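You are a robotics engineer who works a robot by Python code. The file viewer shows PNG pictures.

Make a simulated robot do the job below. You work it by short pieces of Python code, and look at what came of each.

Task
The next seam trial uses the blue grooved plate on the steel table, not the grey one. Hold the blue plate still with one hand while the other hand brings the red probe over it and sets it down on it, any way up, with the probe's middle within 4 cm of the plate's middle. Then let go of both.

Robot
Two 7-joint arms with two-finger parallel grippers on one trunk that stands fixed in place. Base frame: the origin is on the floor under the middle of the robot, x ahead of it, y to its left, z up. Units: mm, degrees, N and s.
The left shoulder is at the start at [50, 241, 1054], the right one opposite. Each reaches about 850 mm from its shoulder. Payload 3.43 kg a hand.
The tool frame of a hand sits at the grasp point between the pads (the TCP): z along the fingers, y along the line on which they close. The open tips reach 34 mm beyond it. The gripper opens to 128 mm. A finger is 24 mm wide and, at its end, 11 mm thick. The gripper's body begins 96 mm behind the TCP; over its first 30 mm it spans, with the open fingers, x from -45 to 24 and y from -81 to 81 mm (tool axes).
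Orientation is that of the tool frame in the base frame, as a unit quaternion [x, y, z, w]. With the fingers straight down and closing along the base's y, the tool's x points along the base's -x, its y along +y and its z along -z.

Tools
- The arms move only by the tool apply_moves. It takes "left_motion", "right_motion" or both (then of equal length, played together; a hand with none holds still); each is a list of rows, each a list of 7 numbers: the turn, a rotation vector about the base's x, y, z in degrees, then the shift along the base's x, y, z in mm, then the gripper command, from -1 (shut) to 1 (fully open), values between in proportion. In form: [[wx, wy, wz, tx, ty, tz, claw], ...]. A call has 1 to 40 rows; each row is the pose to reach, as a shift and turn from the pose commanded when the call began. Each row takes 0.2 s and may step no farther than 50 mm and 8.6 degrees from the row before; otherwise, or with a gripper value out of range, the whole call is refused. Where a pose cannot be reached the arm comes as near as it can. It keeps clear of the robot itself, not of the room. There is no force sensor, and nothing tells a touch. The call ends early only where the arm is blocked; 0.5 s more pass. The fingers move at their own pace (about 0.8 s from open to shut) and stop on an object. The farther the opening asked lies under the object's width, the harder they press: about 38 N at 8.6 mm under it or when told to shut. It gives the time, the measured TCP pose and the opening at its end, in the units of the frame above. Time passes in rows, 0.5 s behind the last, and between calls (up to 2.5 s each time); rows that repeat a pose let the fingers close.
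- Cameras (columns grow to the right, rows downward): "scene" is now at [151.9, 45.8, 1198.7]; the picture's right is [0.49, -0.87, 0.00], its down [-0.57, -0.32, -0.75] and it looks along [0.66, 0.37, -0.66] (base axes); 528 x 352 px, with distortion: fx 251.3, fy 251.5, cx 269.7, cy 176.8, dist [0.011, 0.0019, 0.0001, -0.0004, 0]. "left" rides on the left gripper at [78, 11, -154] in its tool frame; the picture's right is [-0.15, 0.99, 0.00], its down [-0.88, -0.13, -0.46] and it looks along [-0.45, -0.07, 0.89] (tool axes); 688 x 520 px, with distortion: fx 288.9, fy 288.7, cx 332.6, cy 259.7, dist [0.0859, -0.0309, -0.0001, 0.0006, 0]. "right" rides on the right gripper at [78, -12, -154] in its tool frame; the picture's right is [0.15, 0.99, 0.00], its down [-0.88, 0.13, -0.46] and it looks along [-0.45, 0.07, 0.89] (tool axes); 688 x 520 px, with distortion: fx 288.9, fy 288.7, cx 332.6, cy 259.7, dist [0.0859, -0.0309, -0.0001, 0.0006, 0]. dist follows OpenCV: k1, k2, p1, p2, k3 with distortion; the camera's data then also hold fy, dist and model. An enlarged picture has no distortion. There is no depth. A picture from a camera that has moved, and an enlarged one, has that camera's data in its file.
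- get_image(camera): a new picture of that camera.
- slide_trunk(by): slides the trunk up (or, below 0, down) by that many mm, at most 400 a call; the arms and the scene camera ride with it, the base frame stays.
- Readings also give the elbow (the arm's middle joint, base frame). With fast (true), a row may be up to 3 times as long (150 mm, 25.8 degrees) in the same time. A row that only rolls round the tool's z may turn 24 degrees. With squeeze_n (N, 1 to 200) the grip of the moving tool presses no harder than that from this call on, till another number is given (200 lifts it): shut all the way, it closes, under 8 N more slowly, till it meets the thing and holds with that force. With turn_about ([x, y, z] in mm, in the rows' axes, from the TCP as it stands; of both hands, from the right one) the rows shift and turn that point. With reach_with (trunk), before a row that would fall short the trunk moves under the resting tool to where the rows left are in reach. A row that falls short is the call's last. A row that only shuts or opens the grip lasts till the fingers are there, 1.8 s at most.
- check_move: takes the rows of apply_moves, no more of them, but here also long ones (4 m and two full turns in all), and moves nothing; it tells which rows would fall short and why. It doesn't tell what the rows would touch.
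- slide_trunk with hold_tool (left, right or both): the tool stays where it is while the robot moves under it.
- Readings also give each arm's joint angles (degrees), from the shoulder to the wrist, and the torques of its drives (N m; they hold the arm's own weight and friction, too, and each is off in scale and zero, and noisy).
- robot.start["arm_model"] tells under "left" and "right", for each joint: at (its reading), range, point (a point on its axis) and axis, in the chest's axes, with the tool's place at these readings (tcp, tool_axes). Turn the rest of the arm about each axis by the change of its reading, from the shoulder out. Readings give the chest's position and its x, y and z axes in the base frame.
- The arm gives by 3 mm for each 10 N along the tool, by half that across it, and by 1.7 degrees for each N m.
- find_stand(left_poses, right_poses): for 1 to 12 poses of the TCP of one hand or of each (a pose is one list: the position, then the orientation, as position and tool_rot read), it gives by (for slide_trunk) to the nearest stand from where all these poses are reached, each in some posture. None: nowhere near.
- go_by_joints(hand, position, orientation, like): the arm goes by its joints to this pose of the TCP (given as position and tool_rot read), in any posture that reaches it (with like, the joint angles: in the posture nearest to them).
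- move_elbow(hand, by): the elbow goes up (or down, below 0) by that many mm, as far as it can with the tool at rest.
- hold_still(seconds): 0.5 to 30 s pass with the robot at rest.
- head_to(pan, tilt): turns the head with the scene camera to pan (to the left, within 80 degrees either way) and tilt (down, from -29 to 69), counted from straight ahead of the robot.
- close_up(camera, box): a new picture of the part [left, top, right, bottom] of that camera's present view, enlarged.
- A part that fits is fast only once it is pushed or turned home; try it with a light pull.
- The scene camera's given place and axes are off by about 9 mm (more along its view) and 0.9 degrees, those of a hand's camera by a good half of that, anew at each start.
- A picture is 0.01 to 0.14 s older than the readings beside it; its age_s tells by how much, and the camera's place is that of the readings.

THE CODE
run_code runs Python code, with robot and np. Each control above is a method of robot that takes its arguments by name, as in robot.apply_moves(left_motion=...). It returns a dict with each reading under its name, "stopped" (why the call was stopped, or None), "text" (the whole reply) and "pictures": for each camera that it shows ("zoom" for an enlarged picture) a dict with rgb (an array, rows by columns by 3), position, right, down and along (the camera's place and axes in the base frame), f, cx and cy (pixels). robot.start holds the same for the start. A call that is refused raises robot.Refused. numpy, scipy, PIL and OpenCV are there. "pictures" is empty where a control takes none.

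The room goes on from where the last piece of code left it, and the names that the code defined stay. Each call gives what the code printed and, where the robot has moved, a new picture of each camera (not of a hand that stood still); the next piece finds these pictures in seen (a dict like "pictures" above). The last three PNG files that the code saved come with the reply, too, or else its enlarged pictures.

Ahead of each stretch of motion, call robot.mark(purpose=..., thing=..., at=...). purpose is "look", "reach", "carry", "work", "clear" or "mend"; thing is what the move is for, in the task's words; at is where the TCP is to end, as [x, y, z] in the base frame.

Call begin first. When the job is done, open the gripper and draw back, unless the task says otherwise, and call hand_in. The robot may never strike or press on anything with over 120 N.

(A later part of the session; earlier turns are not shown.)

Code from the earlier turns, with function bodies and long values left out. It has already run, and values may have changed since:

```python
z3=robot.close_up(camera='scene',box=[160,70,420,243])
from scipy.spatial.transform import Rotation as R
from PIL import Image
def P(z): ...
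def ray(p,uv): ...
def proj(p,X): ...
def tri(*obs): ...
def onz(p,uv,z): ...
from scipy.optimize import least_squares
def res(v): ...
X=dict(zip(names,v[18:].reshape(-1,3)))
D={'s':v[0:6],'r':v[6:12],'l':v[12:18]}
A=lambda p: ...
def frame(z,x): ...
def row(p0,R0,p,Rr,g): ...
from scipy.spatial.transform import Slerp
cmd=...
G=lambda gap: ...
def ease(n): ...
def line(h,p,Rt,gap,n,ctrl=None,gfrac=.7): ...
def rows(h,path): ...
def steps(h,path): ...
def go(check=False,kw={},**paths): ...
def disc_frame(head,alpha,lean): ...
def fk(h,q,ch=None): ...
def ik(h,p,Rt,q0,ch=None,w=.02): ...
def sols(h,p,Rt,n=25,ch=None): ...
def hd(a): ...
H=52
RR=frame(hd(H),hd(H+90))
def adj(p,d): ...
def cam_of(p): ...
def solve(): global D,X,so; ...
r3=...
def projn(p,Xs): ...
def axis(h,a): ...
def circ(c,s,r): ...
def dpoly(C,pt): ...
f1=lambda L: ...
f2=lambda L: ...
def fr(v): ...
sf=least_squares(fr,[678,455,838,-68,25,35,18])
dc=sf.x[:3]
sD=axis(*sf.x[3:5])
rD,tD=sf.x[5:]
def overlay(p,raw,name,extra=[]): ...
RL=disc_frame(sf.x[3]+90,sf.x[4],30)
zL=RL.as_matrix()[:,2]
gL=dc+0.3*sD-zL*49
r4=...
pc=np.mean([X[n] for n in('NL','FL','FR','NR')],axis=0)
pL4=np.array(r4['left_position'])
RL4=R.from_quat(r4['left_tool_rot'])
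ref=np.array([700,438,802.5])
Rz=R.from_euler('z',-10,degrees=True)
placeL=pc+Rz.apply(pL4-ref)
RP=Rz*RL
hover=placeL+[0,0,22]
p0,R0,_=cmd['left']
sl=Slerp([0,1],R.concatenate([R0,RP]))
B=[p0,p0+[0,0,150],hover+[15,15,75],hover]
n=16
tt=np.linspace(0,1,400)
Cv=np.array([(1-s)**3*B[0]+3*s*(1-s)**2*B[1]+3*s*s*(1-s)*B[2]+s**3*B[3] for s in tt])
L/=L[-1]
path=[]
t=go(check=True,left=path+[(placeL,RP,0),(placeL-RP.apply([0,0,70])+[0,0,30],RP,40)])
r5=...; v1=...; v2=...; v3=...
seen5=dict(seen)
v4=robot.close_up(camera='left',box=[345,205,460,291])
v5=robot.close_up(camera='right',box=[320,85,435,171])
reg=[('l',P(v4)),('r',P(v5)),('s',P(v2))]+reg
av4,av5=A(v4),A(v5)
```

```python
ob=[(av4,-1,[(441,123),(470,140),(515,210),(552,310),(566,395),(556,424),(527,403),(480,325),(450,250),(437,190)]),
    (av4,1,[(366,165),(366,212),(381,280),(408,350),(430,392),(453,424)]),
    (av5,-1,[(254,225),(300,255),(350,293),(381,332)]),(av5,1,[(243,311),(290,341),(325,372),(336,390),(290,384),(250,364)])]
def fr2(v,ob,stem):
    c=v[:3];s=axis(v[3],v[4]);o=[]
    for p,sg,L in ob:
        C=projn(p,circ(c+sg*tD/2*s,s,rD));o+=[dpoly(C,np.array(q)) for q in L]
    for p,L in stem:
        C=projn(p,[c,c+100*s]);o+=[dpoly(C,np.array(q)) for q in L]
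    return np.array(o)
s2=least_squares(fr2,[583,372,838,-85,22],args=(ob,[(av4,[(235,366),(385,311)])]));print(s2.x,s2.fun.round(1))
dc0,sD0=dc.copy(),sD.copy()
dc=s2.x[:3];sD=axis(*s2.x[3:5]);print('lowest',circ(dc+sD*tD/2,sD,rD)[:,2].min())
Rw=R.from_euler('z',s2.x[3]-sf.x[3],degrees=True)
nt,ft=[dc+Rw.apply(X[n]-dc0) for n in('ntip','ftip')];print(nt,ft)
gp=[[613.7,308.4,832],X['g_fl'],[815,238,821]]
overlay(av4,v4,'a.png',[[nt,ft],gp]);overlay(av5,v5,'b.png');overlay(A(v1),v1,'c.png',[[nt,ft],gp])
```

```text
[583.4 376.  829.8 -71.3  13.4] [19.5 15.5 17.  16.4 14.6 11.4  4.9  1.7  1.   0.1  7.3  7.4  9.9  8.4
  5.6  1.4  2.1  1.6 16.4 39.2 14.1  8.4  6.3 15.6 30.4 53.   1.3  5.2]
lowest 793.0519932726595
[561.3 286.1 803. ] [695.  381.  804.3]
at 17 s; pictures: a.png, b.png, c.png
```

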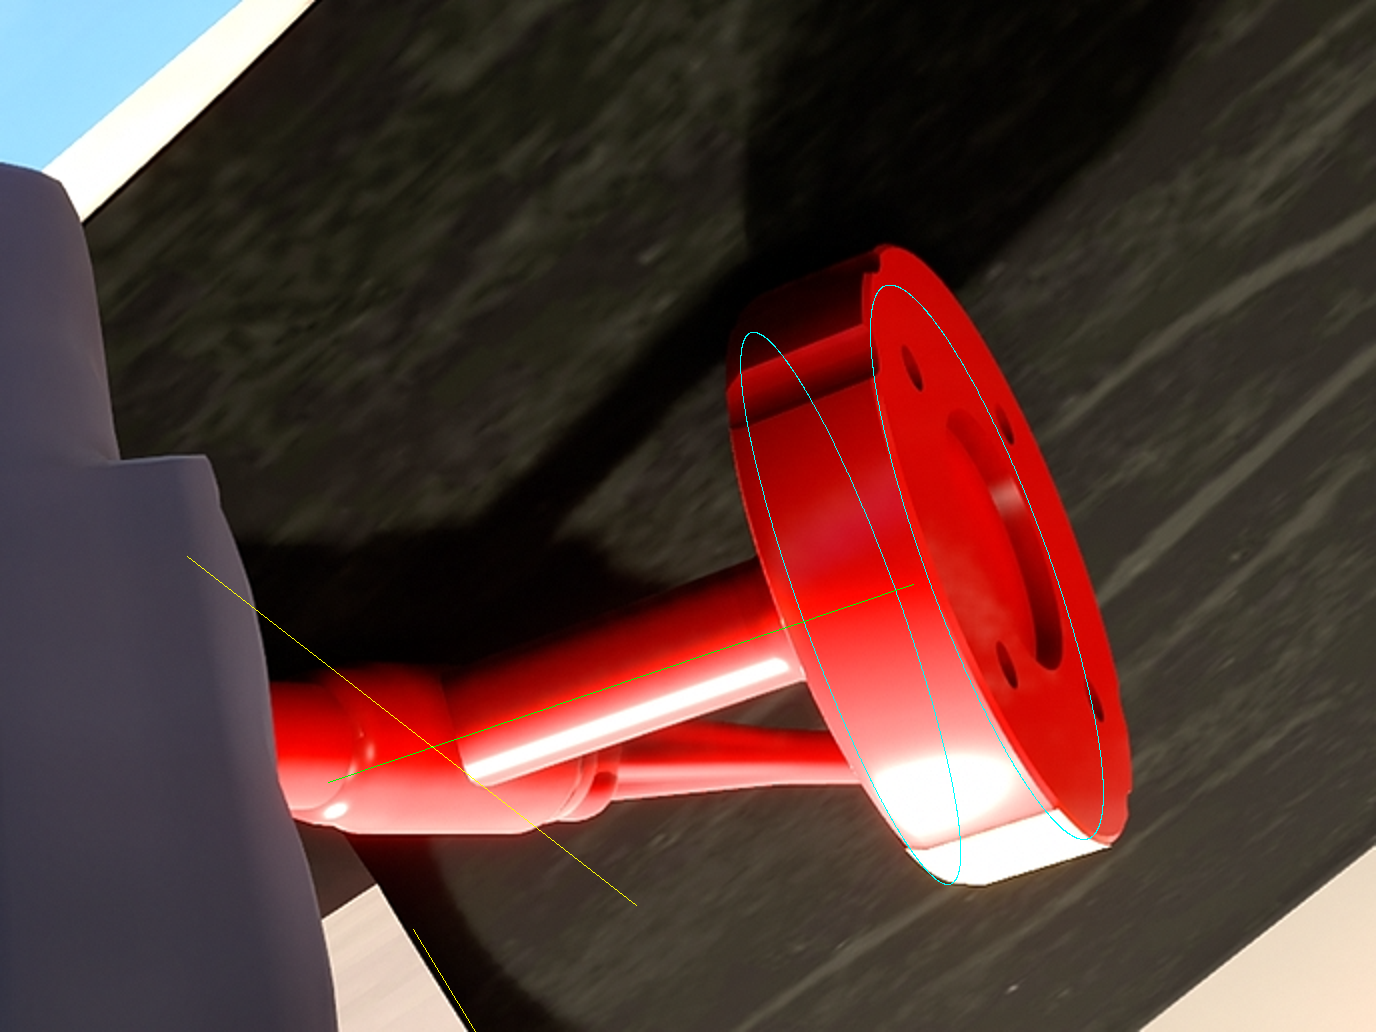

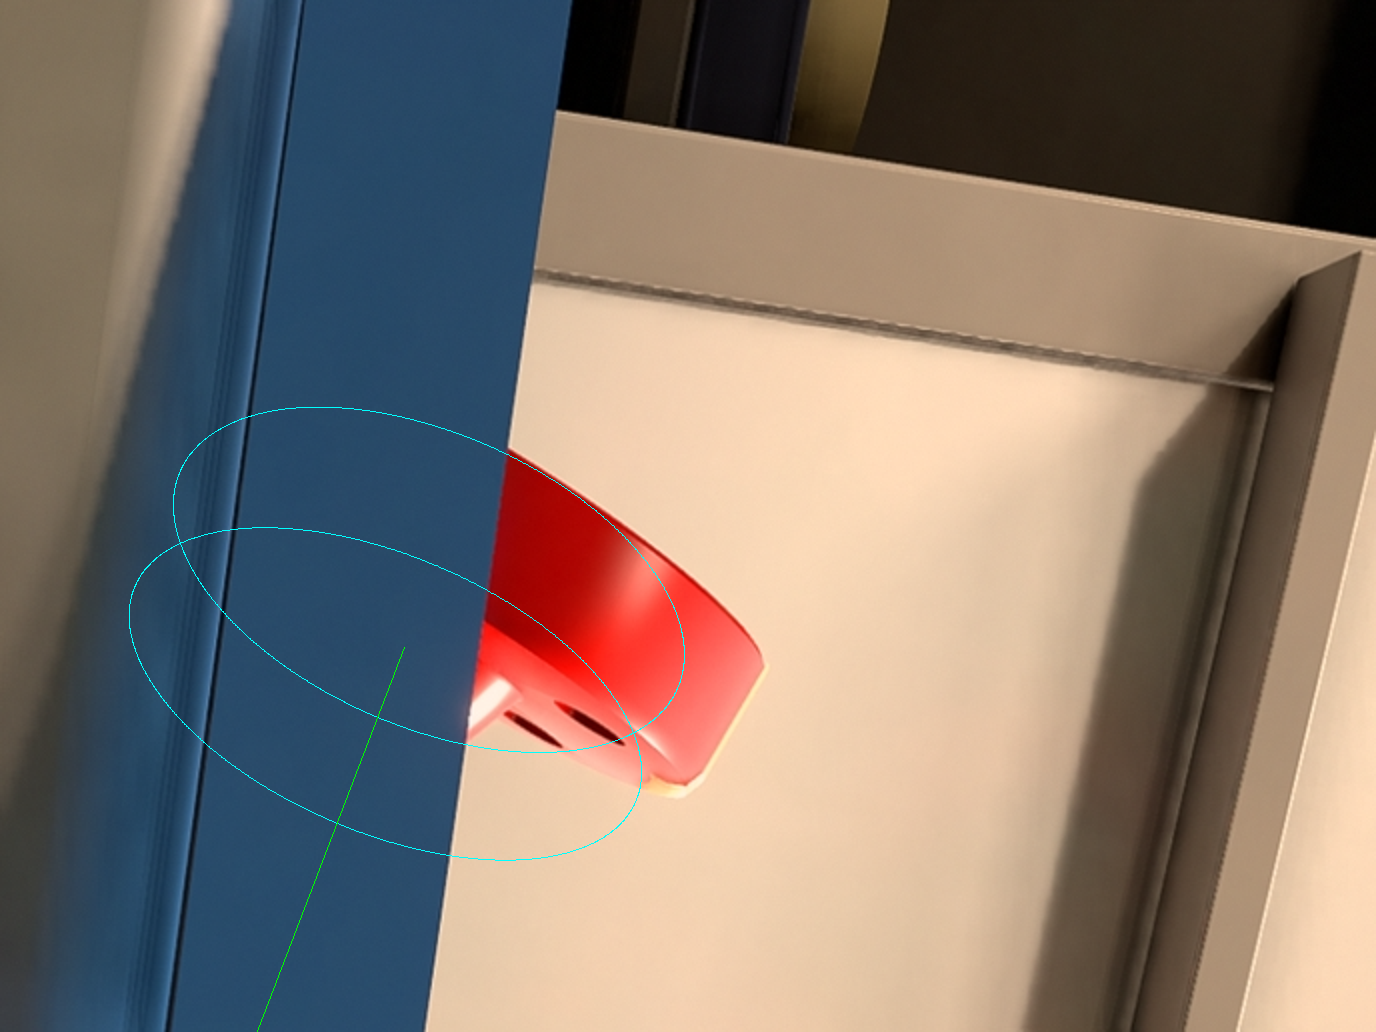

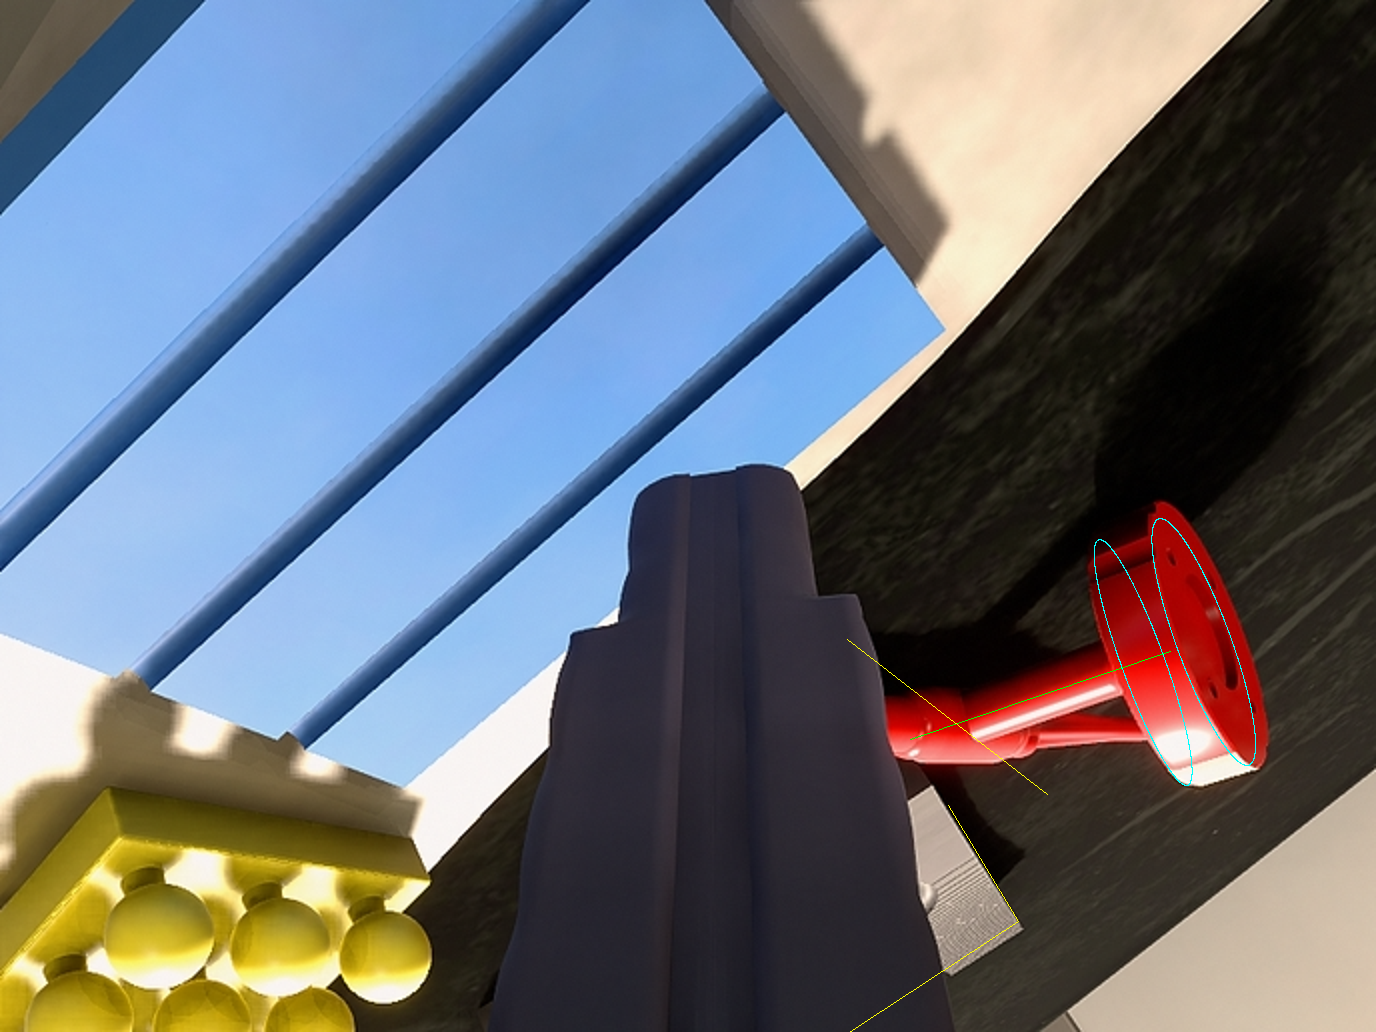

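```python
best=[]
for h0 in(-80,-60,-45,-30):
  for c0 in([570,365,838],[555,355,838],[585,372,838]):
    s_=least_squares(fr2,[*c0,h0,22],args=(ob,[(av4,[(235,366),(385,311)])]));best.append((s_.cost,s_))
best.sort(key=lambda a:a[0]);print([round(b[0]) for b in best]);s2=best[0][1];print(s2.x,s2.fun.round(1))
dc=s2.x[:3];sD=axis(*s2.x[3:5]);print('lowest',circ(dc+sD*tD/2,sD,rD)[:,2].min())
Rw=R.from_euler('z',s2.x[3]-sf.x[3],degrees=True)
nt,ft=[dc+Rw.apply(X[n]-dc0) for n in('ntip','ftip')];print(nt,ft)
print('grey near-left now',onz(av4,(190,442),832))
overlay(av4,v4,'a.png',[[nt,ft],gp]);overlay(av5,v5,'b.png')
```

```text
[85, 85, 85, 85, 85, 85, 85, 85, 1514, 3963, 3963, 3994]
[563.2 365.  839.2 -47.6  22.9] [4.  0.4 1.9 1.5 1.3 3.7 0.4 2.3 4.1 2.3 0.1 1.1 1.  1.4 1.5 1.6 2.1 1.8
 1.6 4.2 2.2 4.  0.9 5.  1.  3.4 2.9 0.3]
lowest 802.9446976790107
[579.  273.8 812.4] [663.4 414.4 813.7]
grey near-left now [598.7 300.9 832. ]
at 17 s; pictures: a.png, b.png
```

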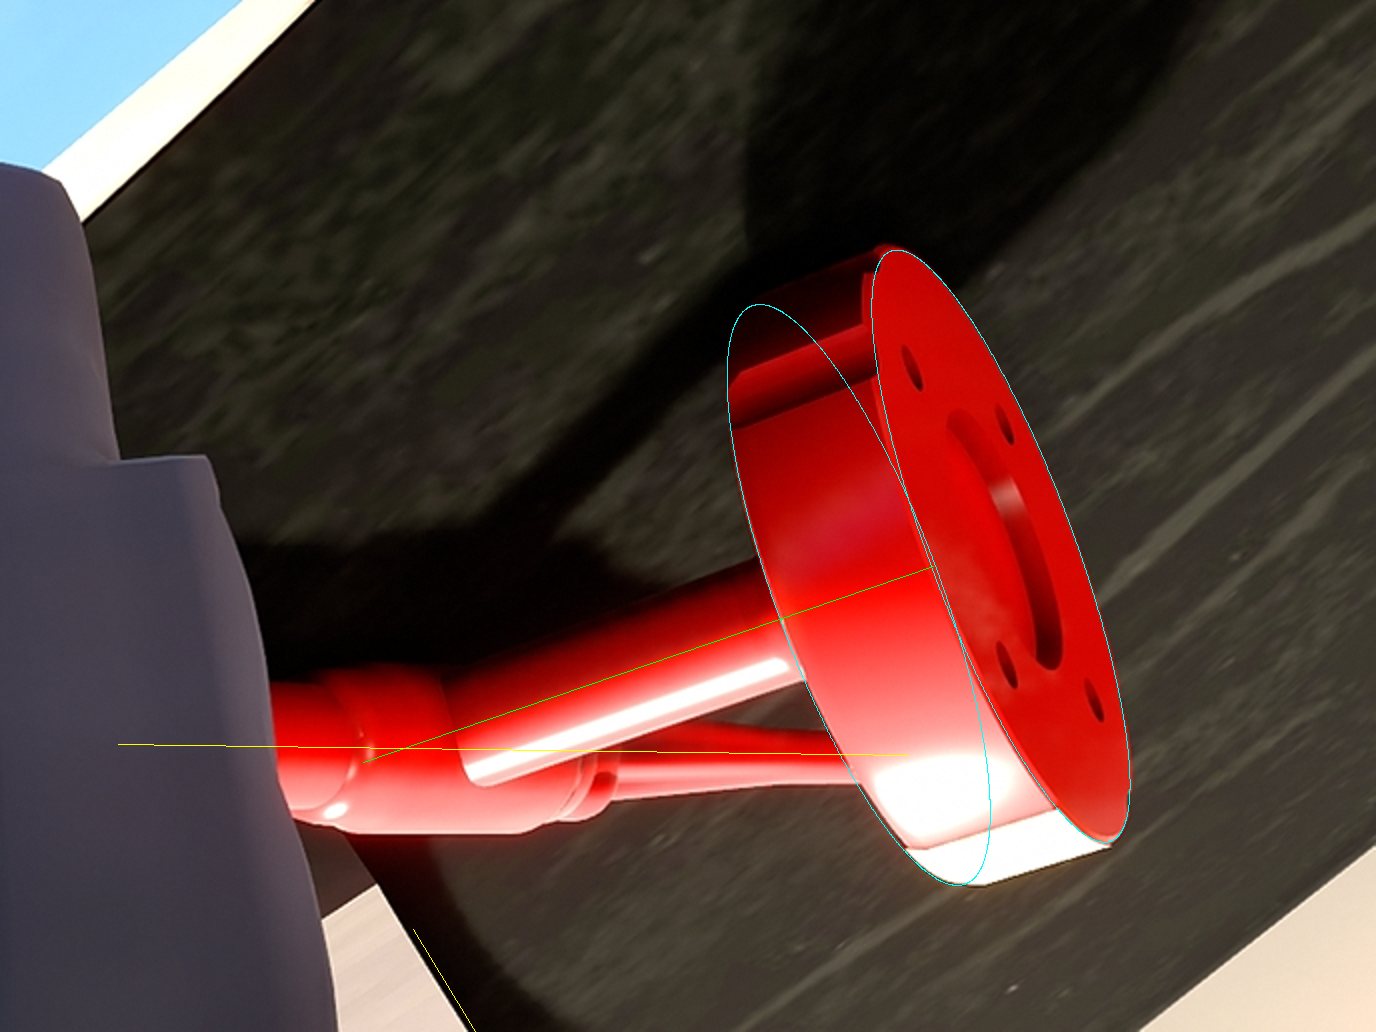

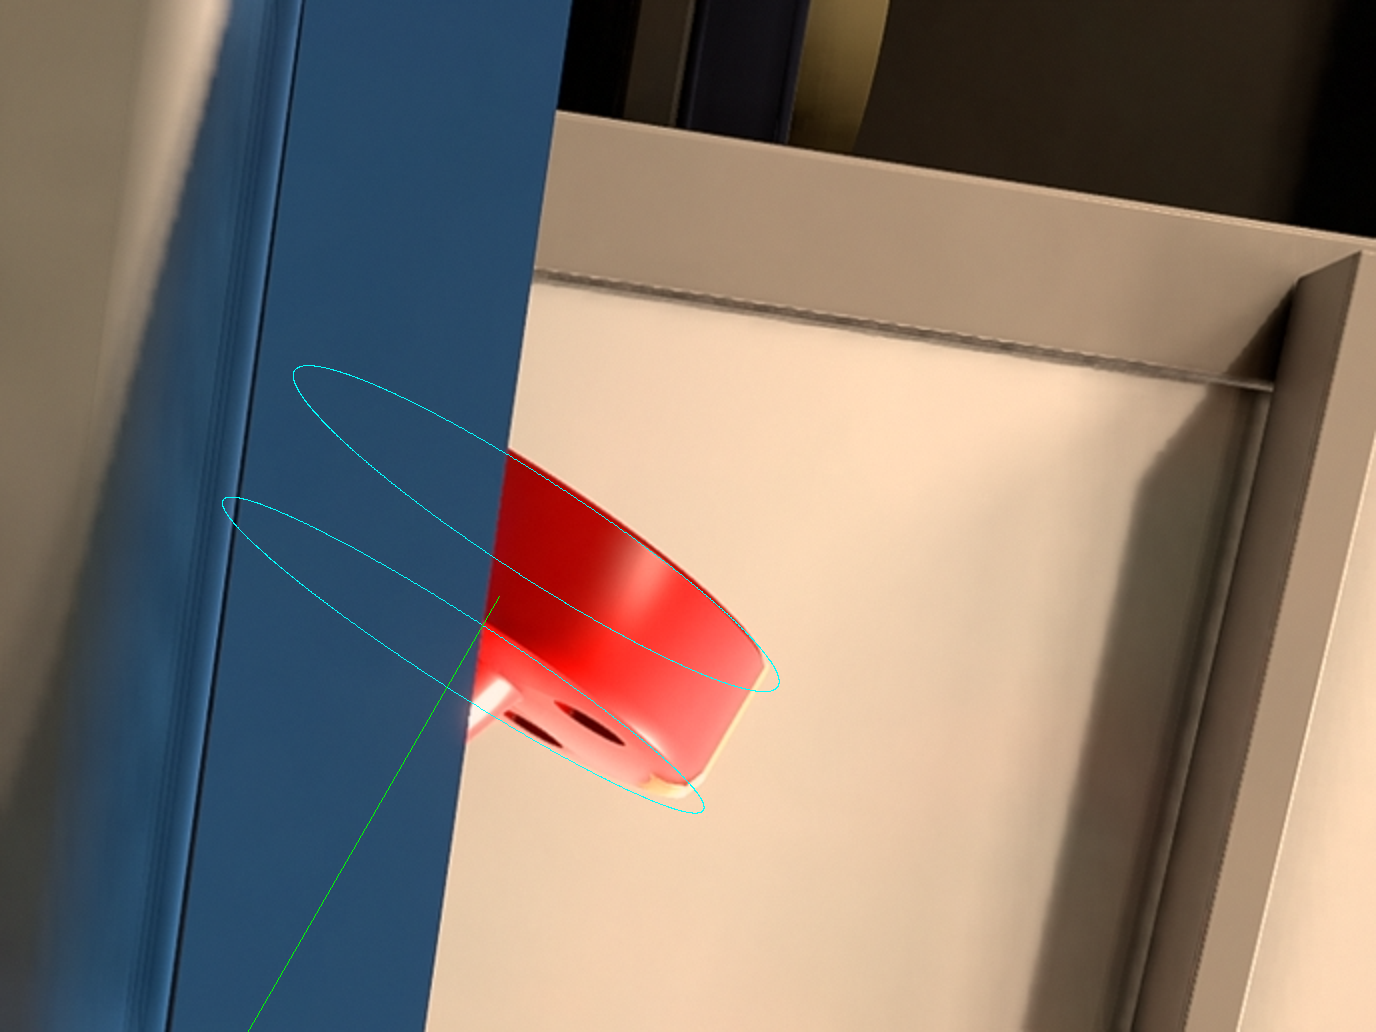

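```python
def stem_frame(hs,tilt,lean,flip):
    sh=hd(hs);c=hd(hs+90);t=np.radians(tilt);l=np.radians(lean)
    d=-sh*np.sin(t)+np.array([0,0,-np.cos(t)]);x=sh*np.cos(t)+np.array([0,0,-np.sin(t)])
    z=d*np.cos(l)+c*np.sin(l)
    return frame(z,x*flip)
hs=s2.x[3];sp=dc+34*sD
q0=np.array(r5['left_joint angles'])
for flip in(1,-1):
    RS=stem_frame(hs,15,3,flip);zS=RS.as_matrix()[:,2];gS=sp-zS*20;preS=gS-zS*85
    ang=np.degrees((RS*cmd['left'][1].inv()).magnitude());n=int(ang/8.4*1.38)+1
    path=line('left',preS,RS,40,n,ctrl=[450,230,975])
    print(flip,gS,preS,ang,n,steps('left',path))
    q=q0
    for p,Rt,_ in path[2::3]+[(preS,RS,0),(gS,RS,0),(np.array([432,185,855.]),R.from_euler('z',-25,degrees=True)*RS,0)]:
        q,er=ik('left',p,Rt,q);print('  ',p,q,round(er,1))
    print(go(check=True,left=path+[(gS,RS,40),(gS+[0,0,60],RS,40),(np.array([432,185,900.]),R.from_euler('z',-25,degrees=True)*RS,0),(np.array([432,185,855.]),R.from_euler('z',-25,degrees=True)*RS,0)]))
```

```text
1 [587.  337.3 845.2] [598.5 318.1 927.2] 125.64107108268797 21 (np.float64(17.08196113300943), np.float64(8.196977701578248))
   [403.4 196.4 920.7] [ 120.5   30.  -108.1  126.9  -92.7  101.6  -73.9] 0.0
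   [423.2 209.8 933.9] [ 120.7   30.  -108.5  118.3  -89.2  104.   -65.1] 0.0
   [453.9 229.8 944.4] [ 119.8   30.1 -109.5  105.6  -86.   105.9  -54.8] 0.0
   [493.8 254.8 947.6] [ 117.5   29.6 -110.6   89.5  -83.6  106.5  -45.1] 0.0
   [537.  281.3 942.9] [ 113.9   27.7 -111.1   71.4  -81.8  105.7  -37.7] 0.0
   [574.7 303.9 934.3] [ 109.7   24.1 -111.    53.   -80.3  104.7  -33.9] 0.0
   [598.5 318.1 927.2] [ 106.3   19.8 -110.7   37.8  -79.6  104.2  -33.8] 0.0
   [598.5 318.1 927.2] [ 106.3   19.8 -110.7   37.8  -79.6  104.2  -33.8] 0.0
   [587.  337.3 845.2] [ 100.8   27.  -112.1   49.2  -81.2   95.4  -28.6] 0.0
   [432. 185. 855.] [ 108.8   32.1 -108.1  104.   -80.4   93.6   -4.7] 0.0
every row is in reach
-1 [587.  337.3 845.2] [598.5 318.1 927.2] 66.98025637098816 12 (np.float64(29.831630431492325), np.float64(7.587714759085379))
   [417.2 205.8 930.6] [ 121.2   37.6 -106.1  125.   -91.6   97.5 -103.1] 0.0
   [473.  241.9 947. ] [ 118.4   41.8 -104.3  105.4  -85.5   97.5 -142.6] 0.0
   [547.3 287.5 940.9] [ 106.2   37.1  -94.8   81.   -90.   105.5 -172. ] 29.8
   [598.5 318.1 927.2] [ 108.5   34.8 -104.2   78.3  -90.    99.1 -172. ] 100.3
   [598.5 318.1 927.2] [ 108.5   34.8 -104.2   78.3  -90.    99.1 -172. ] 100.3
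   [587.  337.3 845.2] [ 107.7   36.1 -117.5   82.1  -90.    86.4 -172. ] 90.2
   [432. 185. 855.] [  96.8   33.   -93.4  109.3  -90.   104.7 -172. ] 33.4
left hand would fall short: row 9, 10, 11, 12, 13, 14, 15, 16 (row 9: joint 7 at its end (1 is at the shoulder); short by 23.0 mm and 5.0 degrees; another posture of the arm reaches the last pose; with reach_with the robot looks for a place from which the rows are in reach)
at 17 s; pictures: scene
```

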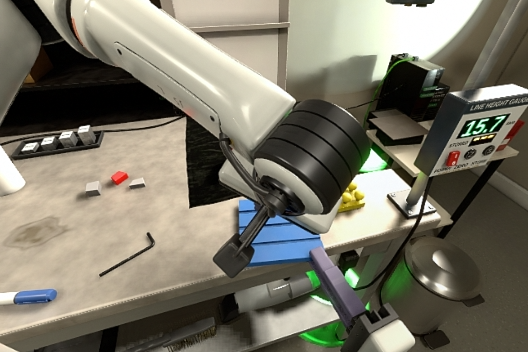

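```python
RS=stem_frame(hs,15,4,1);zS=RS.as_matrix()[:,2];gS=sp-zS*20;preS=gS-zS*80
p0,R0,_=cmd['left'];sl=Slerp([0,1],R.concatenate([R0,RS]));n=17
w=np.r_[.6,np.ones(n-2),.6];w=np.cumsum(w)/w.sum()
path=[(p,sl(min(1,w[i])),42) for i,(p,_,_) in enumerate(line('left',preS,RS,42,n,ctrl=[460,235,985]))]
print(steps('left',path),[round(p[2]) for p,_,_ in path])
t=go(check=True,left=path+[(gS,RS,42)]);print(t)
if 'every row' in t:
    robot.mark(purpose='mend',thing='red probe',at=gS.round().tolist())
    r=go(left=path,kw=dict(squeeze_n=200));r6=r
    t1=robot.close_up(camera='left',box=[210,100,470,295])
    t2=robot.close_up(camera='scene',box=[205,110,335,197])
```

```text
(np.float64(20.455718782614817), np.float64(7.739775594721692)) [915, 920, 926, 932, 938, 943, 947, 950, 951, 950, 948, 944, 939, 934, 930, 925, 922]
every row is in reach
time_s: 21.3
left_position: [595.6, 317.5, 922.2]
left_tool_rot: [0.904, -0.406, -0.107, -0.086]
left_finger_gap: 41.5
left_joint angles: [109.2, 20.4, -118.4, 42.4, -73.5, 100.6, -31.9]
left_joint torques: [20.69, -0.63, 2.93, -2.87, -0.35, 0.14, 0.04]
left_elbow: [335.1, 332.4, 1143.3]
right_position: [394.6, 73.0, 806.7]
right_tool_rot: [0.23, 0.669, 0.668, 0.23]
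right_finger_gap: 11.8
right_joint angles: [-2.9, 19.4, -43.6, 119.4, -152.9, 13.7, -104.4]
right_joint torques: [5.31, -1.97, 1.46, 5.86, 0.26, -1.27, 0.42]
right_elbow: [49.7, -331.1, 755.5]
left joints allow a turn about the tool's z of: [140.0, -210.0]
trunk travel left (down, up): [-225.0, 176.0]
chest position: [-0.2, 0.7, 1053.5]
chest axes: [[1.0, 0.0, 0.0], [0.0, 1.0, 0.0], [0.0, 0.0, 1.0]]
head pan, tilt: [29.2, 41.1]
at 21 s; pictures: scene, left, 064_zoom.png, 065_zoom.png
```

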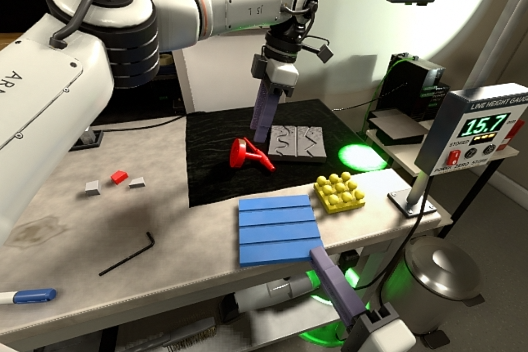

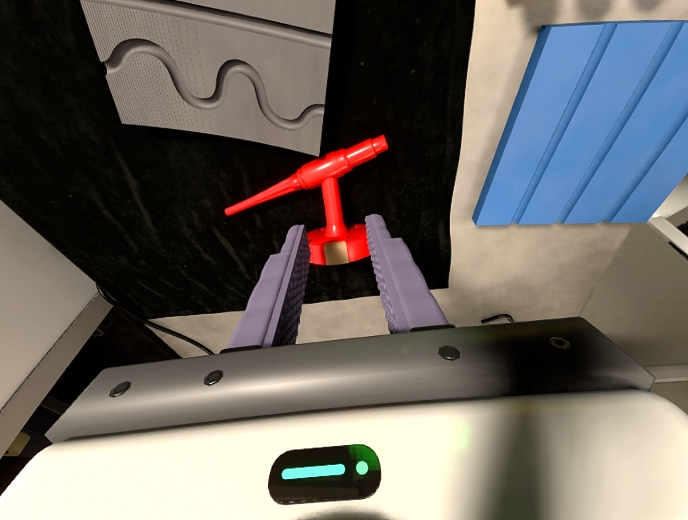

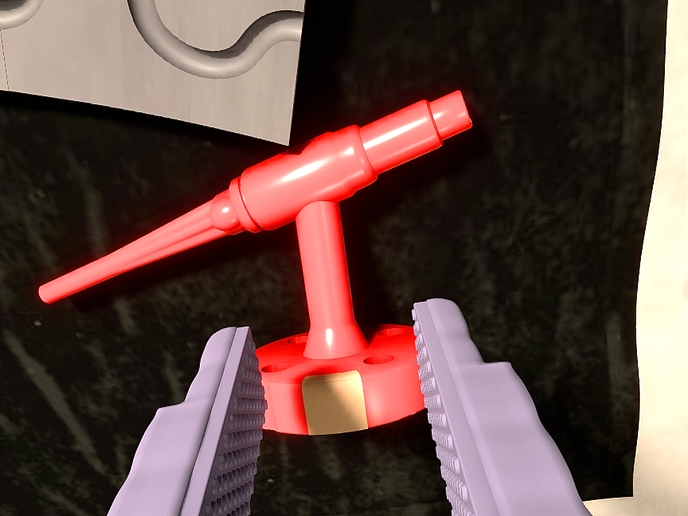

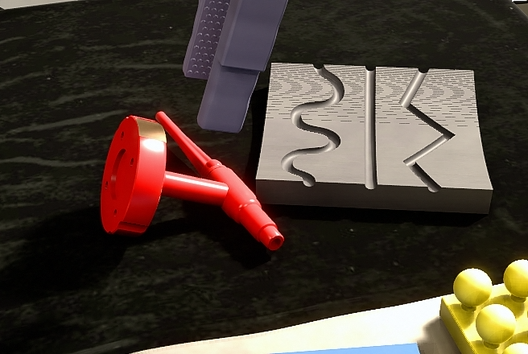

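```python
seen6=dict(seen)
t3=robot.close_up(camera='scene',box=[208,125,296,184])
reg=[('l',P(t1)),('s',P(t2))]+reg
at1,at2,at3=A(t1),A(t2),A(t3)
print('grey corner',tri((at1,(289,146)),(at2,(256,179))),'before',onz(A(z3),(219,172),tri((at1,(289,146)),(at2,(256,179)))[0][2]))
print('ntip',tri((at1,(466,109)),(at2,(276,242))),'ftip',tri((at1,(43,294)),(at2,(159,115))))
print('patch',tri((at1,(361,373)),(at2,(164,144))), 'stem/body',tri((at1,(318,203)),(at2,(228,187))))
ob3=ob+[(at2,-1,[(130,117),(110,150),(101,195),(107,233),(127,205),(138,165),(138,135)]),(at2,1,[(165,145),(163,185),(152,218),(140,236)]),
        (at1,-1,[(265,429),(310,435),(368,428),(410,414)]),(at1,1,[(257,348),(300,333),(400,324),(265,384),(303,382),(361,374),(415,362)])]
s3=least_squares(fr2,s2.x,args=(ob3,[(av4,[(235,366),(385,311)]),(at1,[(319,215),(331,315)]),(at2,[(170,184),(215,192)])]),loss='soft_l1');print(s3.x,s3.fun.round(1))
dc=s3.x[:3];sD=axis(*s3.x[3:5]);hs=s3.x[3]
sp=dc+33.5*sD;RS=stem_frame(hs,15,4,1);zS=RS.as_matrix()[:,2];gS=sp-zS*20.5
def fing(p,Rt,gap):
    o=[]
    for sg in(-1,1):
        for y in(gap/2,gap/2+11): o.append([p+Rt.apply([x,sg*y,z]) for x,z in((-12,-20),(-12,34),(12,34),(12,-20))])
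    return o
F=fing(gS,RS,32);print(gS,'lowest finger point',np.array(F)[...,2].min())
overlay(at1,t1,'a.png',F);overlay(at3,t3,'b.png',F)
```

```text
grey corner (array([620.6, 311.6, 819. ]), [0.1, 0.1]) before [620.1 312.4 819. ]
ntip (array([579.5, 274.7, 810.6]), [0.0, 0.0]) ftip (array([666.8, 416.7, 809.5]), [0.2, 0.2])
patch (array([570.7, 345.3, 863.1]), [0.9, 0.9]) stem/body (array([603.1, 322.2, 820.1]), [0.1, 0.1])
[564.5 366.1 838.1 -47.7  22.8] [3.1 0.4 2.3 1.9 1.9 6.2 2.1 3.4 4.7 2.5 0.1 0.6 0.  0.  0.1 0.3 5.  4.8
 4.8 0.  4.8 6.6 3.7 1.9 0.9 1.1 2.5 0.4 0.7 3.6 1.5 0.5 2.1 2.7 0.6 0.7
 1.6 0.7 0.3 1.2 2.8 2.9 3.4 2.6 0.5 3.2 4.6 0.9 3.8 1.1 0.1 1.9 1.4 0.2]
[587.7 338.4 844.9] lowest finger point 807.1794795910982
at 21 s; pictures: a.png, b.png
```

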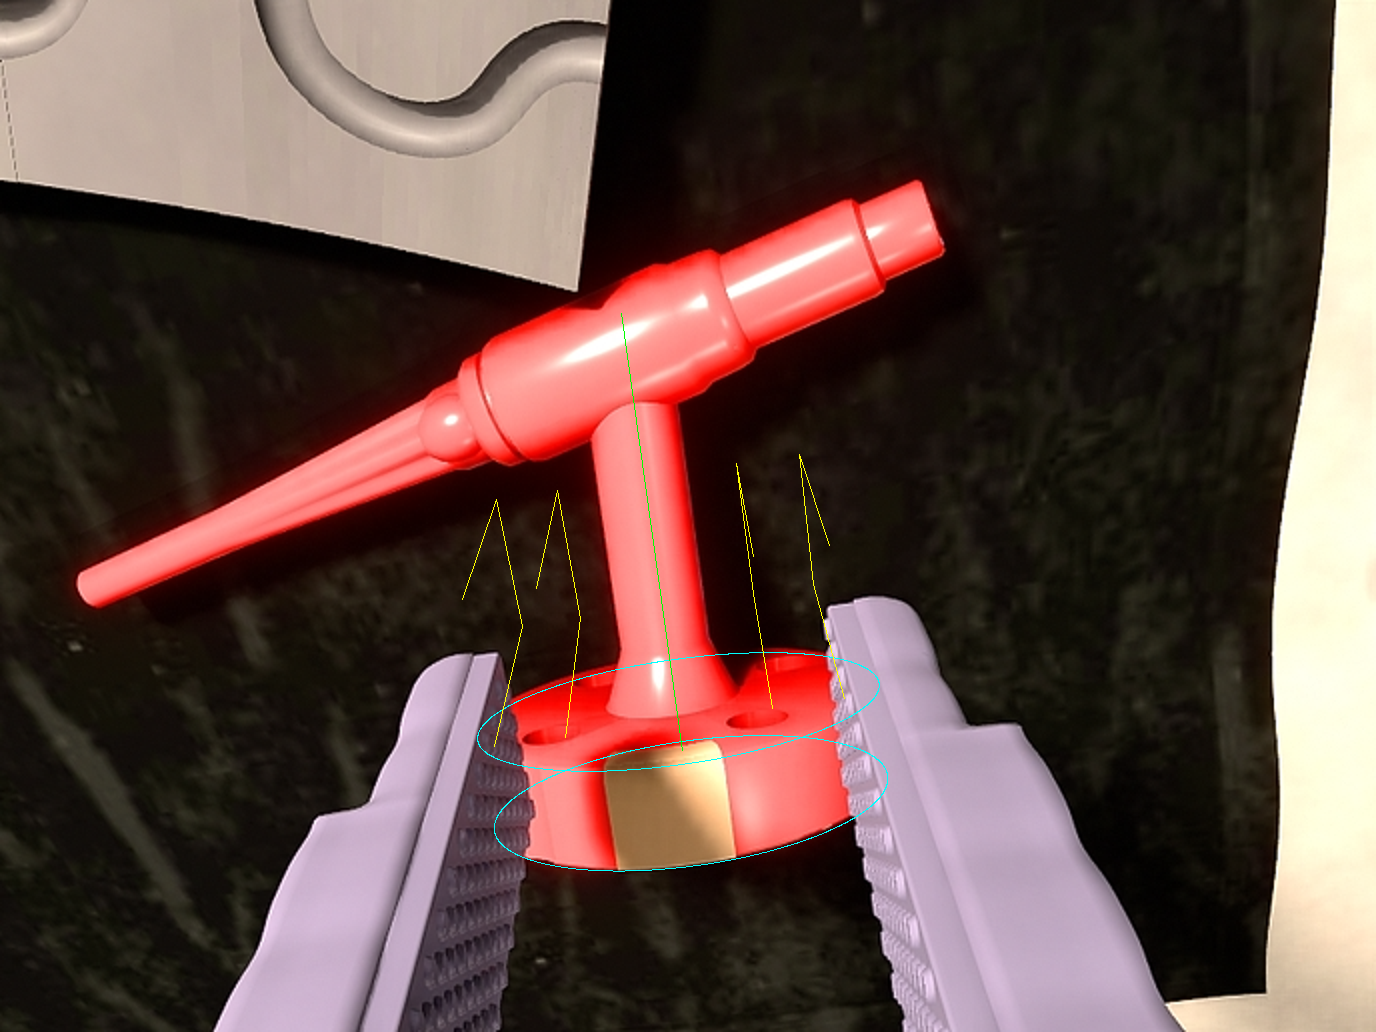

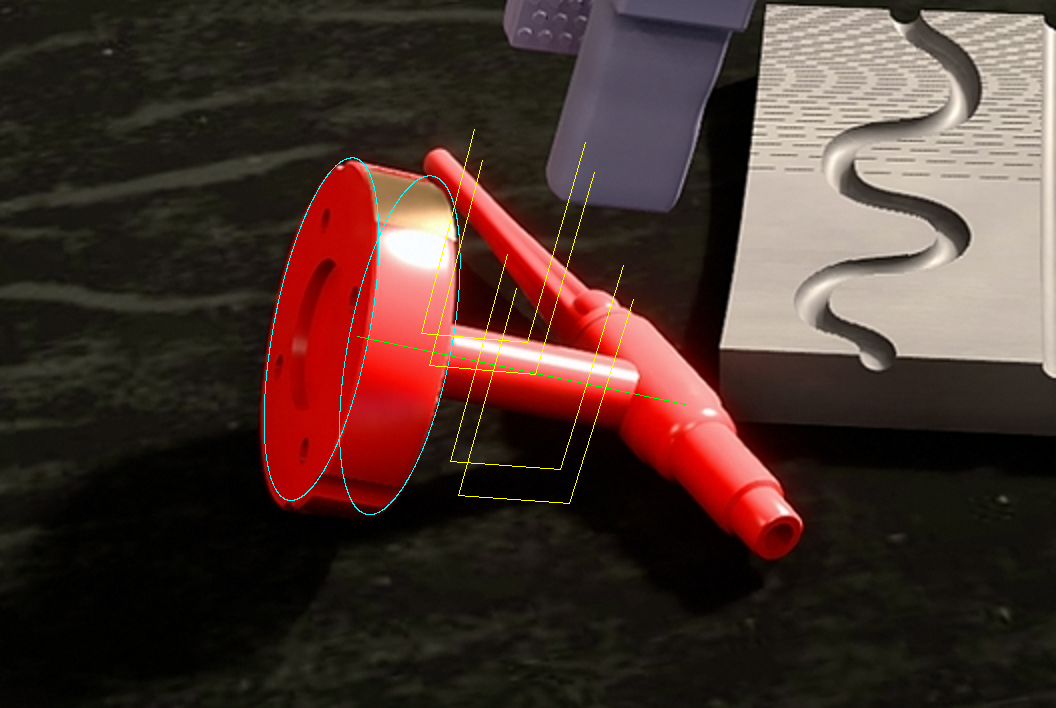

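```python
gS=sp-zS*19
path=[(p,Rt,32) for p,Rt,_ in line('left',gS,RS,32,7,ctrl=gS-zS*45)]
robot.mark(purpose='mend',thing='red probe',at=gS.round().tolist())
r=go(left=path+[(gS,RS,0)],kw=dict(squeeze_n=200));r7=r
g1=robot.close_up(camera='left',box=[200,130,460,325])
g2=robot.close_up(camera='scene',box=[208,125,296,184])
if 10<r['left_finger_gap']<17 and not r['stopped']:
    up=gS+[-3,1,25]
    robot.mark(purpose='carry',thing='red probe',at=up.round().tolist())
    r=go(left=line('left',up,RS,0,4));r8=r
    g3=robot.close_up(camera='left',box=[200,130,460,325])
    g4=robot.close_up(camera='scene',box=[208,115,296,174])
```

```text
time_s: 23.8
left_position: [588.2, 338.4, 843.3]
left_tool_rot: [0.905, -0.404, -0.107, -0.085]
left_finger_gap: 14.2
left_joint angles: [103.7, 26.2, -119.5, 50.6, -76.2, 92.0, -28.3]
left_joint torques: [19.98, -1.5, 3.76, -2.88, -0.26, 0.22, -0.01]
left_elbow: [330.3, 361.6, 1113.4]
right_position: [394.6, 73.0, 806.7]
right_tool_rot: [0.23, 0.669, 0.668, 0.23]
right_finger_gap: 11.8
right_joint angles: [-2.9, 19.4, -43.6, 119.4, -153.0, 13.7, -104.4]
right_joint torques: [5.52, -2.19, 0.98, 6.36, 0.17, -1.15, 0.29]
right_elbow: [49.7, -331.1, 755.5]
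left joints allow a turn about the tool's z of: [140.0, -200.0]
trunk travel left (down, up): [-225.0, 176.0]
chest position: [-0.2, 0.7, 1053.5]
chest axes: [[1.0, 0.0, 0.0], [0.0, 1.0, 0.0], [0.0, 0.0, 1.0]]
head pan, tilt: [29.2, 41.1]
time_s: 25.1
left_position: [584.1, 338.8, 867.7]
left_tool_rot: [0.905, -0.404, -0.107, -0.085]
left_finger_gap: 14.2
left_joint angles: [106.5, 26.6, -120.0, 51.6, -75.2, 93.9, -28.5]
left_joint torques: [19.43, -2.13, 4.1, -3.35, -0.14, 0.34, -0.03]
left_elbow: [325.7, 364.8, 1123.8]
right_position: [394.6, 73.0, 806.7]
right_tool_rot: [0.23, 0.669, 0.668, 0.23]
right_finger_gap: 11.8
right_joint angles: [-2.9, 19.6, -43.8, 118.9, -152.9, 13.1, -104.5]
right_joint torques: [5.46, -2.37, 0.72, 6.2, 0.08, -0.87, 0.36]
right_elbow: [48.1, -330.8, 757.2]
left joints allow a turn about the tool's z of: [140.0, -200.0]
trunk travel left (down, up): [-225.0, 176.0]
chest position: [0.2, -0.8, 1056.2]
chest axes: [[1.0, 0.0, -0.0001], [0.0, 1.0, -0.0001], [0.0001, 0.0001, 1.0]]
head pan, tilt: [29.2, 41.1]
at 25 s; pictures: scene, left, 070_zoom.png, 072_zoom.png, 073_zoom.png
```

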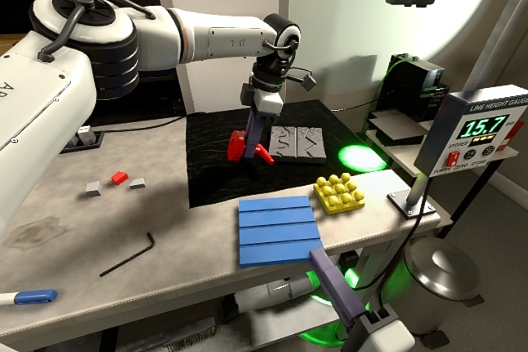

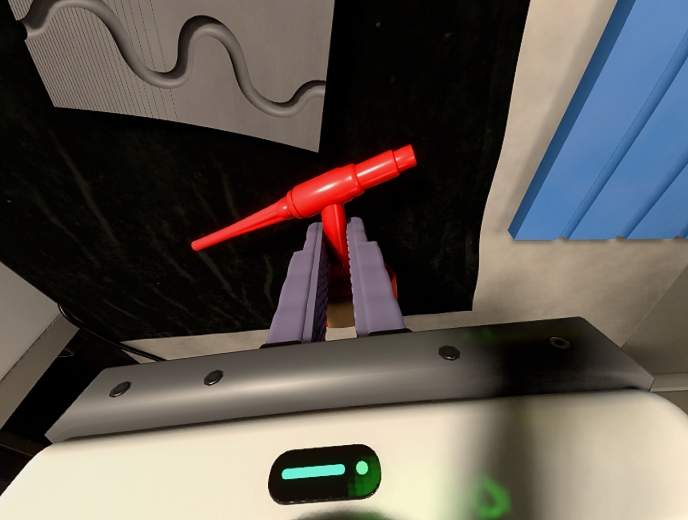

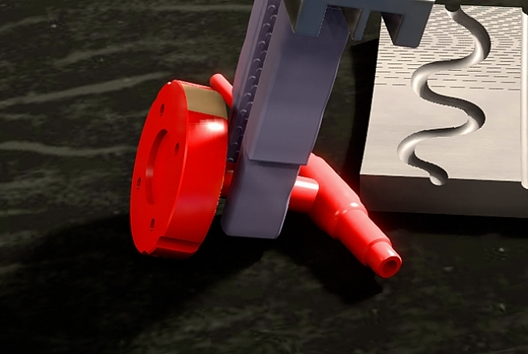

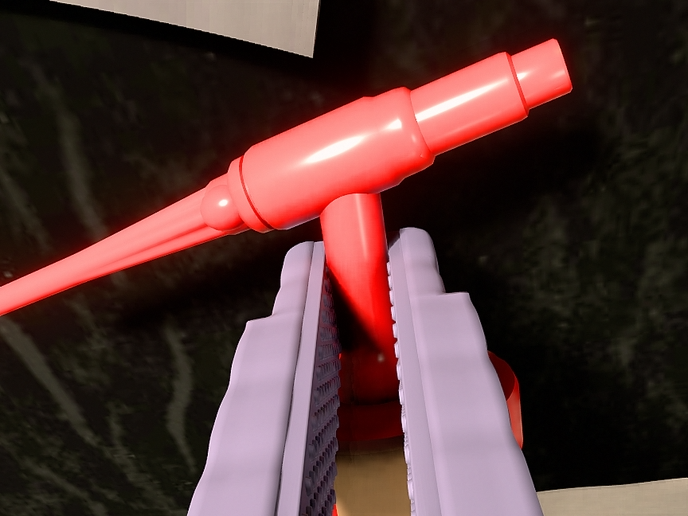

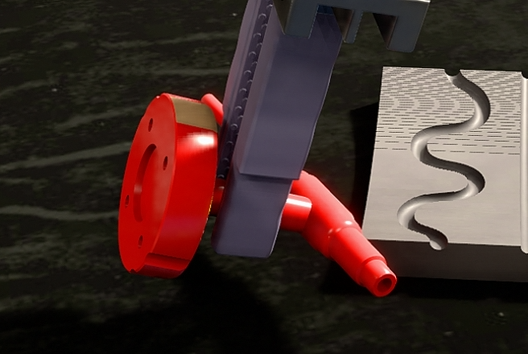

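```python
g5=robot.close_up(camera='left',box=[200,130,460,325])
def redmask(z):
    a=P(z)['rgb'].astype(int);return (a[...,0]>170)&(a[...,0]-a[...,1]>45)&(a[...,0]-a[...,2]>45)
for z in(g1,g3,g5):
    m=redmask(z);m[230:,290:]=0;yy,xx=np.nonzero(m)
    print(m.sum(),xx.mean().round(1),yy.mean().round(1),'near tip',np.nonzero(m[:,545])[0][[0,-1]],'far',np.nonzero(m[:,10])[0][[0,-1]])
Image.fromarray(np.dstack([redmask(g1),redmask(g3),redmask(g5)]).astype(np.uint8)*255).save('a.png')
```

```text
36438 320.5 168.8 near tip [ 42 101] far [282 310]
37041 320.5 168.4 near tip [ 42 102] far [282 311]
37040 320.2 168.6 near tip [ 42 102] far [282 311]
at 25 s; pictures: a.png
```

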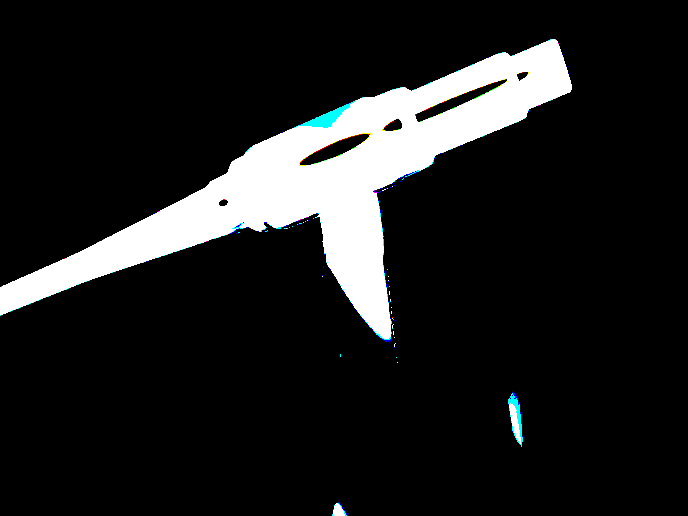

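```python
pL7=np.array(r7['left_position'])
ref=np.r_[dc[:2]+R.from_euler('z',hs-sf.x[3],degrees=True).apply([24,-20.4,0])[:2],801.6]
Rz=R.from_euler('z',-28,degrees=True);RP=Rz*RS
placeL=pc+Rz.apply(pL7-ref);print(ref,placeL)
p0,R0,_=cmd['left'];sl=Slerp([0,1],R.concatenate([R0,RP]))
hover=placeL+[0,0,12]
B=[p0,p0+[-25,-25,30],hover+[5,5,45],hover];n=13
Cv=np.array([(1-s)**3*B[0]+3*s*(1-s)**2*B[1]+3*s*s*(1-s)*B[2]+s**3*B[3] for s in tt])
L=np.r_[0,np.cumsum(np.linalg.norm(np.diff(Cv,axis=0),axis=1))];L/=L[-1]
path=[]
for s in ease(n):
    s=min(s,1);path.append((np.array([np.interp(s,L,Cv[:,k]) for k in range(3)]),sl(np.clip(s/.92,0,1)),0))
path+=[(placeL+[0,0,dz],RP,0) for dz in(6.5,2.8,.6)]
print([p.round().tolist() for p,_,_ in path],steps('left',path))
t=go(check=True,left=path);print(t)
if 'every row' in t:
    robot.mark(purpose='carry',thing='red probe',at=placeL.round().tolist())
    r=go(left=path);r9=r
    h1=robot.close_up(camera='left',box=[200,130,460,325])
    h2=robot.close_up(camera='scene',box=[215,170,380,280])
    h3=robot.close_up(camera='right',box=[290,10,570,220])
```

```text
[594.3 356.1 801.6] [420.  172.4 854.4]
[[579.0, 334.0, 873.0], [570.0, 326.0, 879.0], [559.0, 313.0, 884.0], [544.0, 299.0, 888.0], [527.0, 282.0, 892.0], [509.0, 263.0, 895.0], [491.0, 245.0, 896.0], [473.0, 226.0, 895.0], [456.0, 209.0, 893.0], [442.0, 195.0, 889.0], [430.0, 183.0, 883.0], [423.0, 175.0, 875.0], [420.0, 172.0, 866.0], [420.0, 172.0, 861.0], [420.0, 172.0, 857.0], [420.0, 172.0, 855.0]] (np.float64(26.210886356014882), np.float64(3.2039279722750305))
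every row is in reach
time_s: 28.5
left_position: [420.1, 171.8, 855.6]
left_tool_rot: [0.78, -0.61, -0.083, -0.11]
left_finger_gap: 14.2
left_joint angles: [116.9, 28.0, -116.7, 107.5, -75.8, 86.2, -4.3]
left_joint torques: [14.94, -0.85, 4.8, -1.79, 0.03, 0.09, 0.07]
left_elbow: [304.7, 370.3, 1170.6]
right_position: [394.6, 73.0, 806.7]
right_tool_rot: [0.23, 0.669, 0.668, 0.23]
right_finger_gap: 11.8
right_joint angles: [-2.9, 19.4, -43.5, 119.4, -153.0, 13.8, -104.4]
right_joint torques: [5.5, -1.59, 1.1, 6.77, 0.29, -1.29, 0.34]
right_elbow: [48.6, -331.3, 755.2]
left joints allow a turn about the tool's z of: [170.0, -190.0]
trunk travel left (down, up): [-225.0, 176.0]
chest position: [-0.1, -0.1, 1052.3]
chest axes: [[1.0, 0.0, 0.0], [0.0, 1.0, 0.0001], [0.0, -0.0001, 1.0]]
head pan, tilt: [29.2, 41.1]
at 29 s; pictures: scene, left, 078_zoom.png, 079_zoom.png, 080_zoom.png
```

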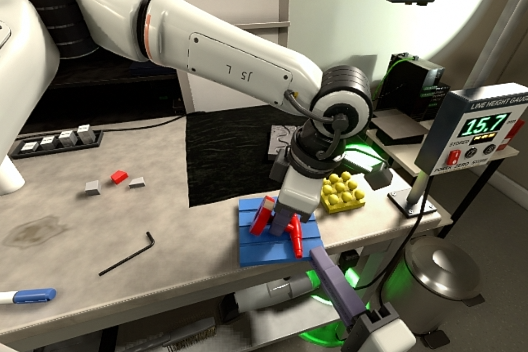

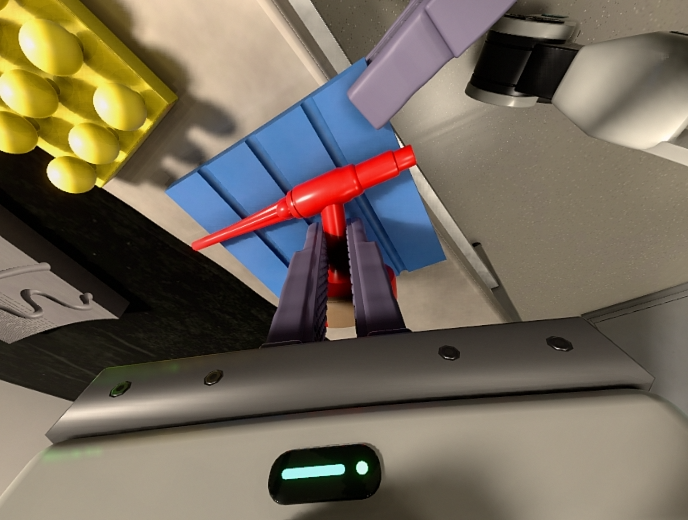

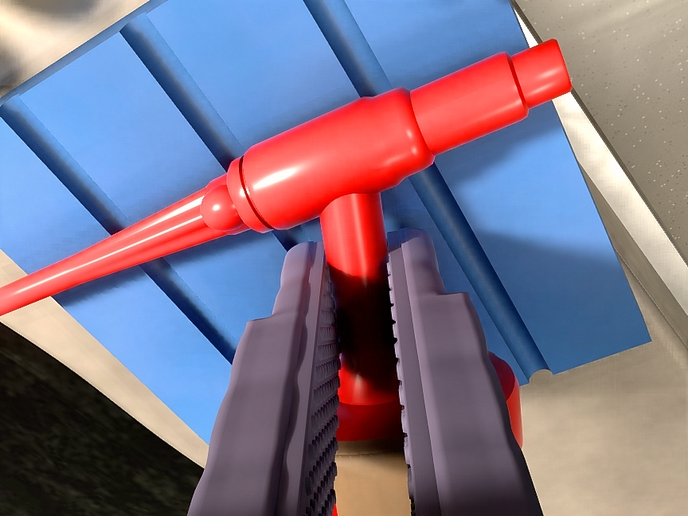

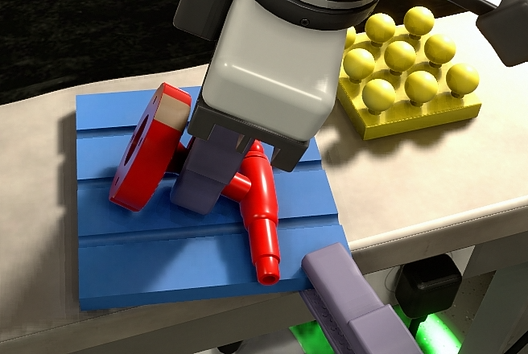

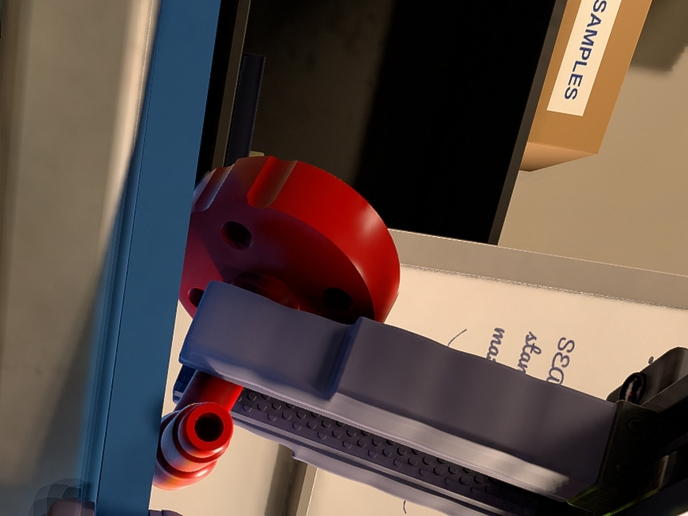

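```python
reg=[('l',P(h1)),('s',P(h2)),('r',P(h3))]+reg
print('near tip',tri((A(h1),(563,66)),(A(h2),(268,277)),(A(h3),(209,428))))
print('same tip on the mat',tri((A(g1),(563,66)),(A(g2),(391,265))))
print('plate edge by right cam',[ (lambda o,d:(o+d*(((X['NR']-o)@hd(35))/(d@hd(35)))))(*ray(A(h3),uv)) for uv in((219,5),(155,470))])
t=go(check=True,left=[(placeL+[0,0,-1],RP,34),(placeL-RP.apply([0,0,60]),RP,34),(placeL+[-25,40,150],RP,128)],right=[(cmd['right'][0],RR,40),(cmd['right'][0]-hd(H)*40,RR,40),(cmd['right'][0]-hd(H)*75+[15,-12,0],RR,128)]);print(t)
```

```text
near tip (array([382.4, 119.2, 822.3]), [1.0, 1.0, 0.7])
Traceback (most recent call last):
  File "code31", line 3, in <module>
    print('same tip on the mat',tri((A(g1),(563,66)),(A(g2),(391,265))))
                                     ~^^^^
  File "code5", line 42, in <lambda>
    A=lambda p: adj(p,D[cam_of(p)])
                      ~^^^^^^^^^^^
KeyError: None
at 29 s; pictures: none, as the robot has not moved
```

```python
print('same tip on the mat',tri((adj(g1,D['l']),(563,66)),(adj(g2,D['s']),(391,265))))
print('plate edge by right cam',[ (lambda o,d:(o+d*(((X['NR']-o)@hd(35))/(d@hd(35)))))(*ray(A(h3),uv)) for uv in((219,5),(155,470))])
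pR=cmd['right'][0]
t=go(check=True,left=[(placeL+[0,0,-1],RP,34),(placeL-RP.apply([0,0,60]),RP,34),(placeL+[-10,0,150],RP,128)],right=[(pR,RR,40),(pR-hd(H)*40,RR,40),(pR-hd(H)*75+[15,-12,0],RR,128)]);print(t)
```

```text
same tip on the mat (array([579.6, 273.8, 812.1]), [0.4, 0.4])
plate edge by right cam [array([334.2, 196.4, 810.8]), array([392.4, 113.3, 811.2])]
every row is in reach
at 29 s; pictures: scene
```

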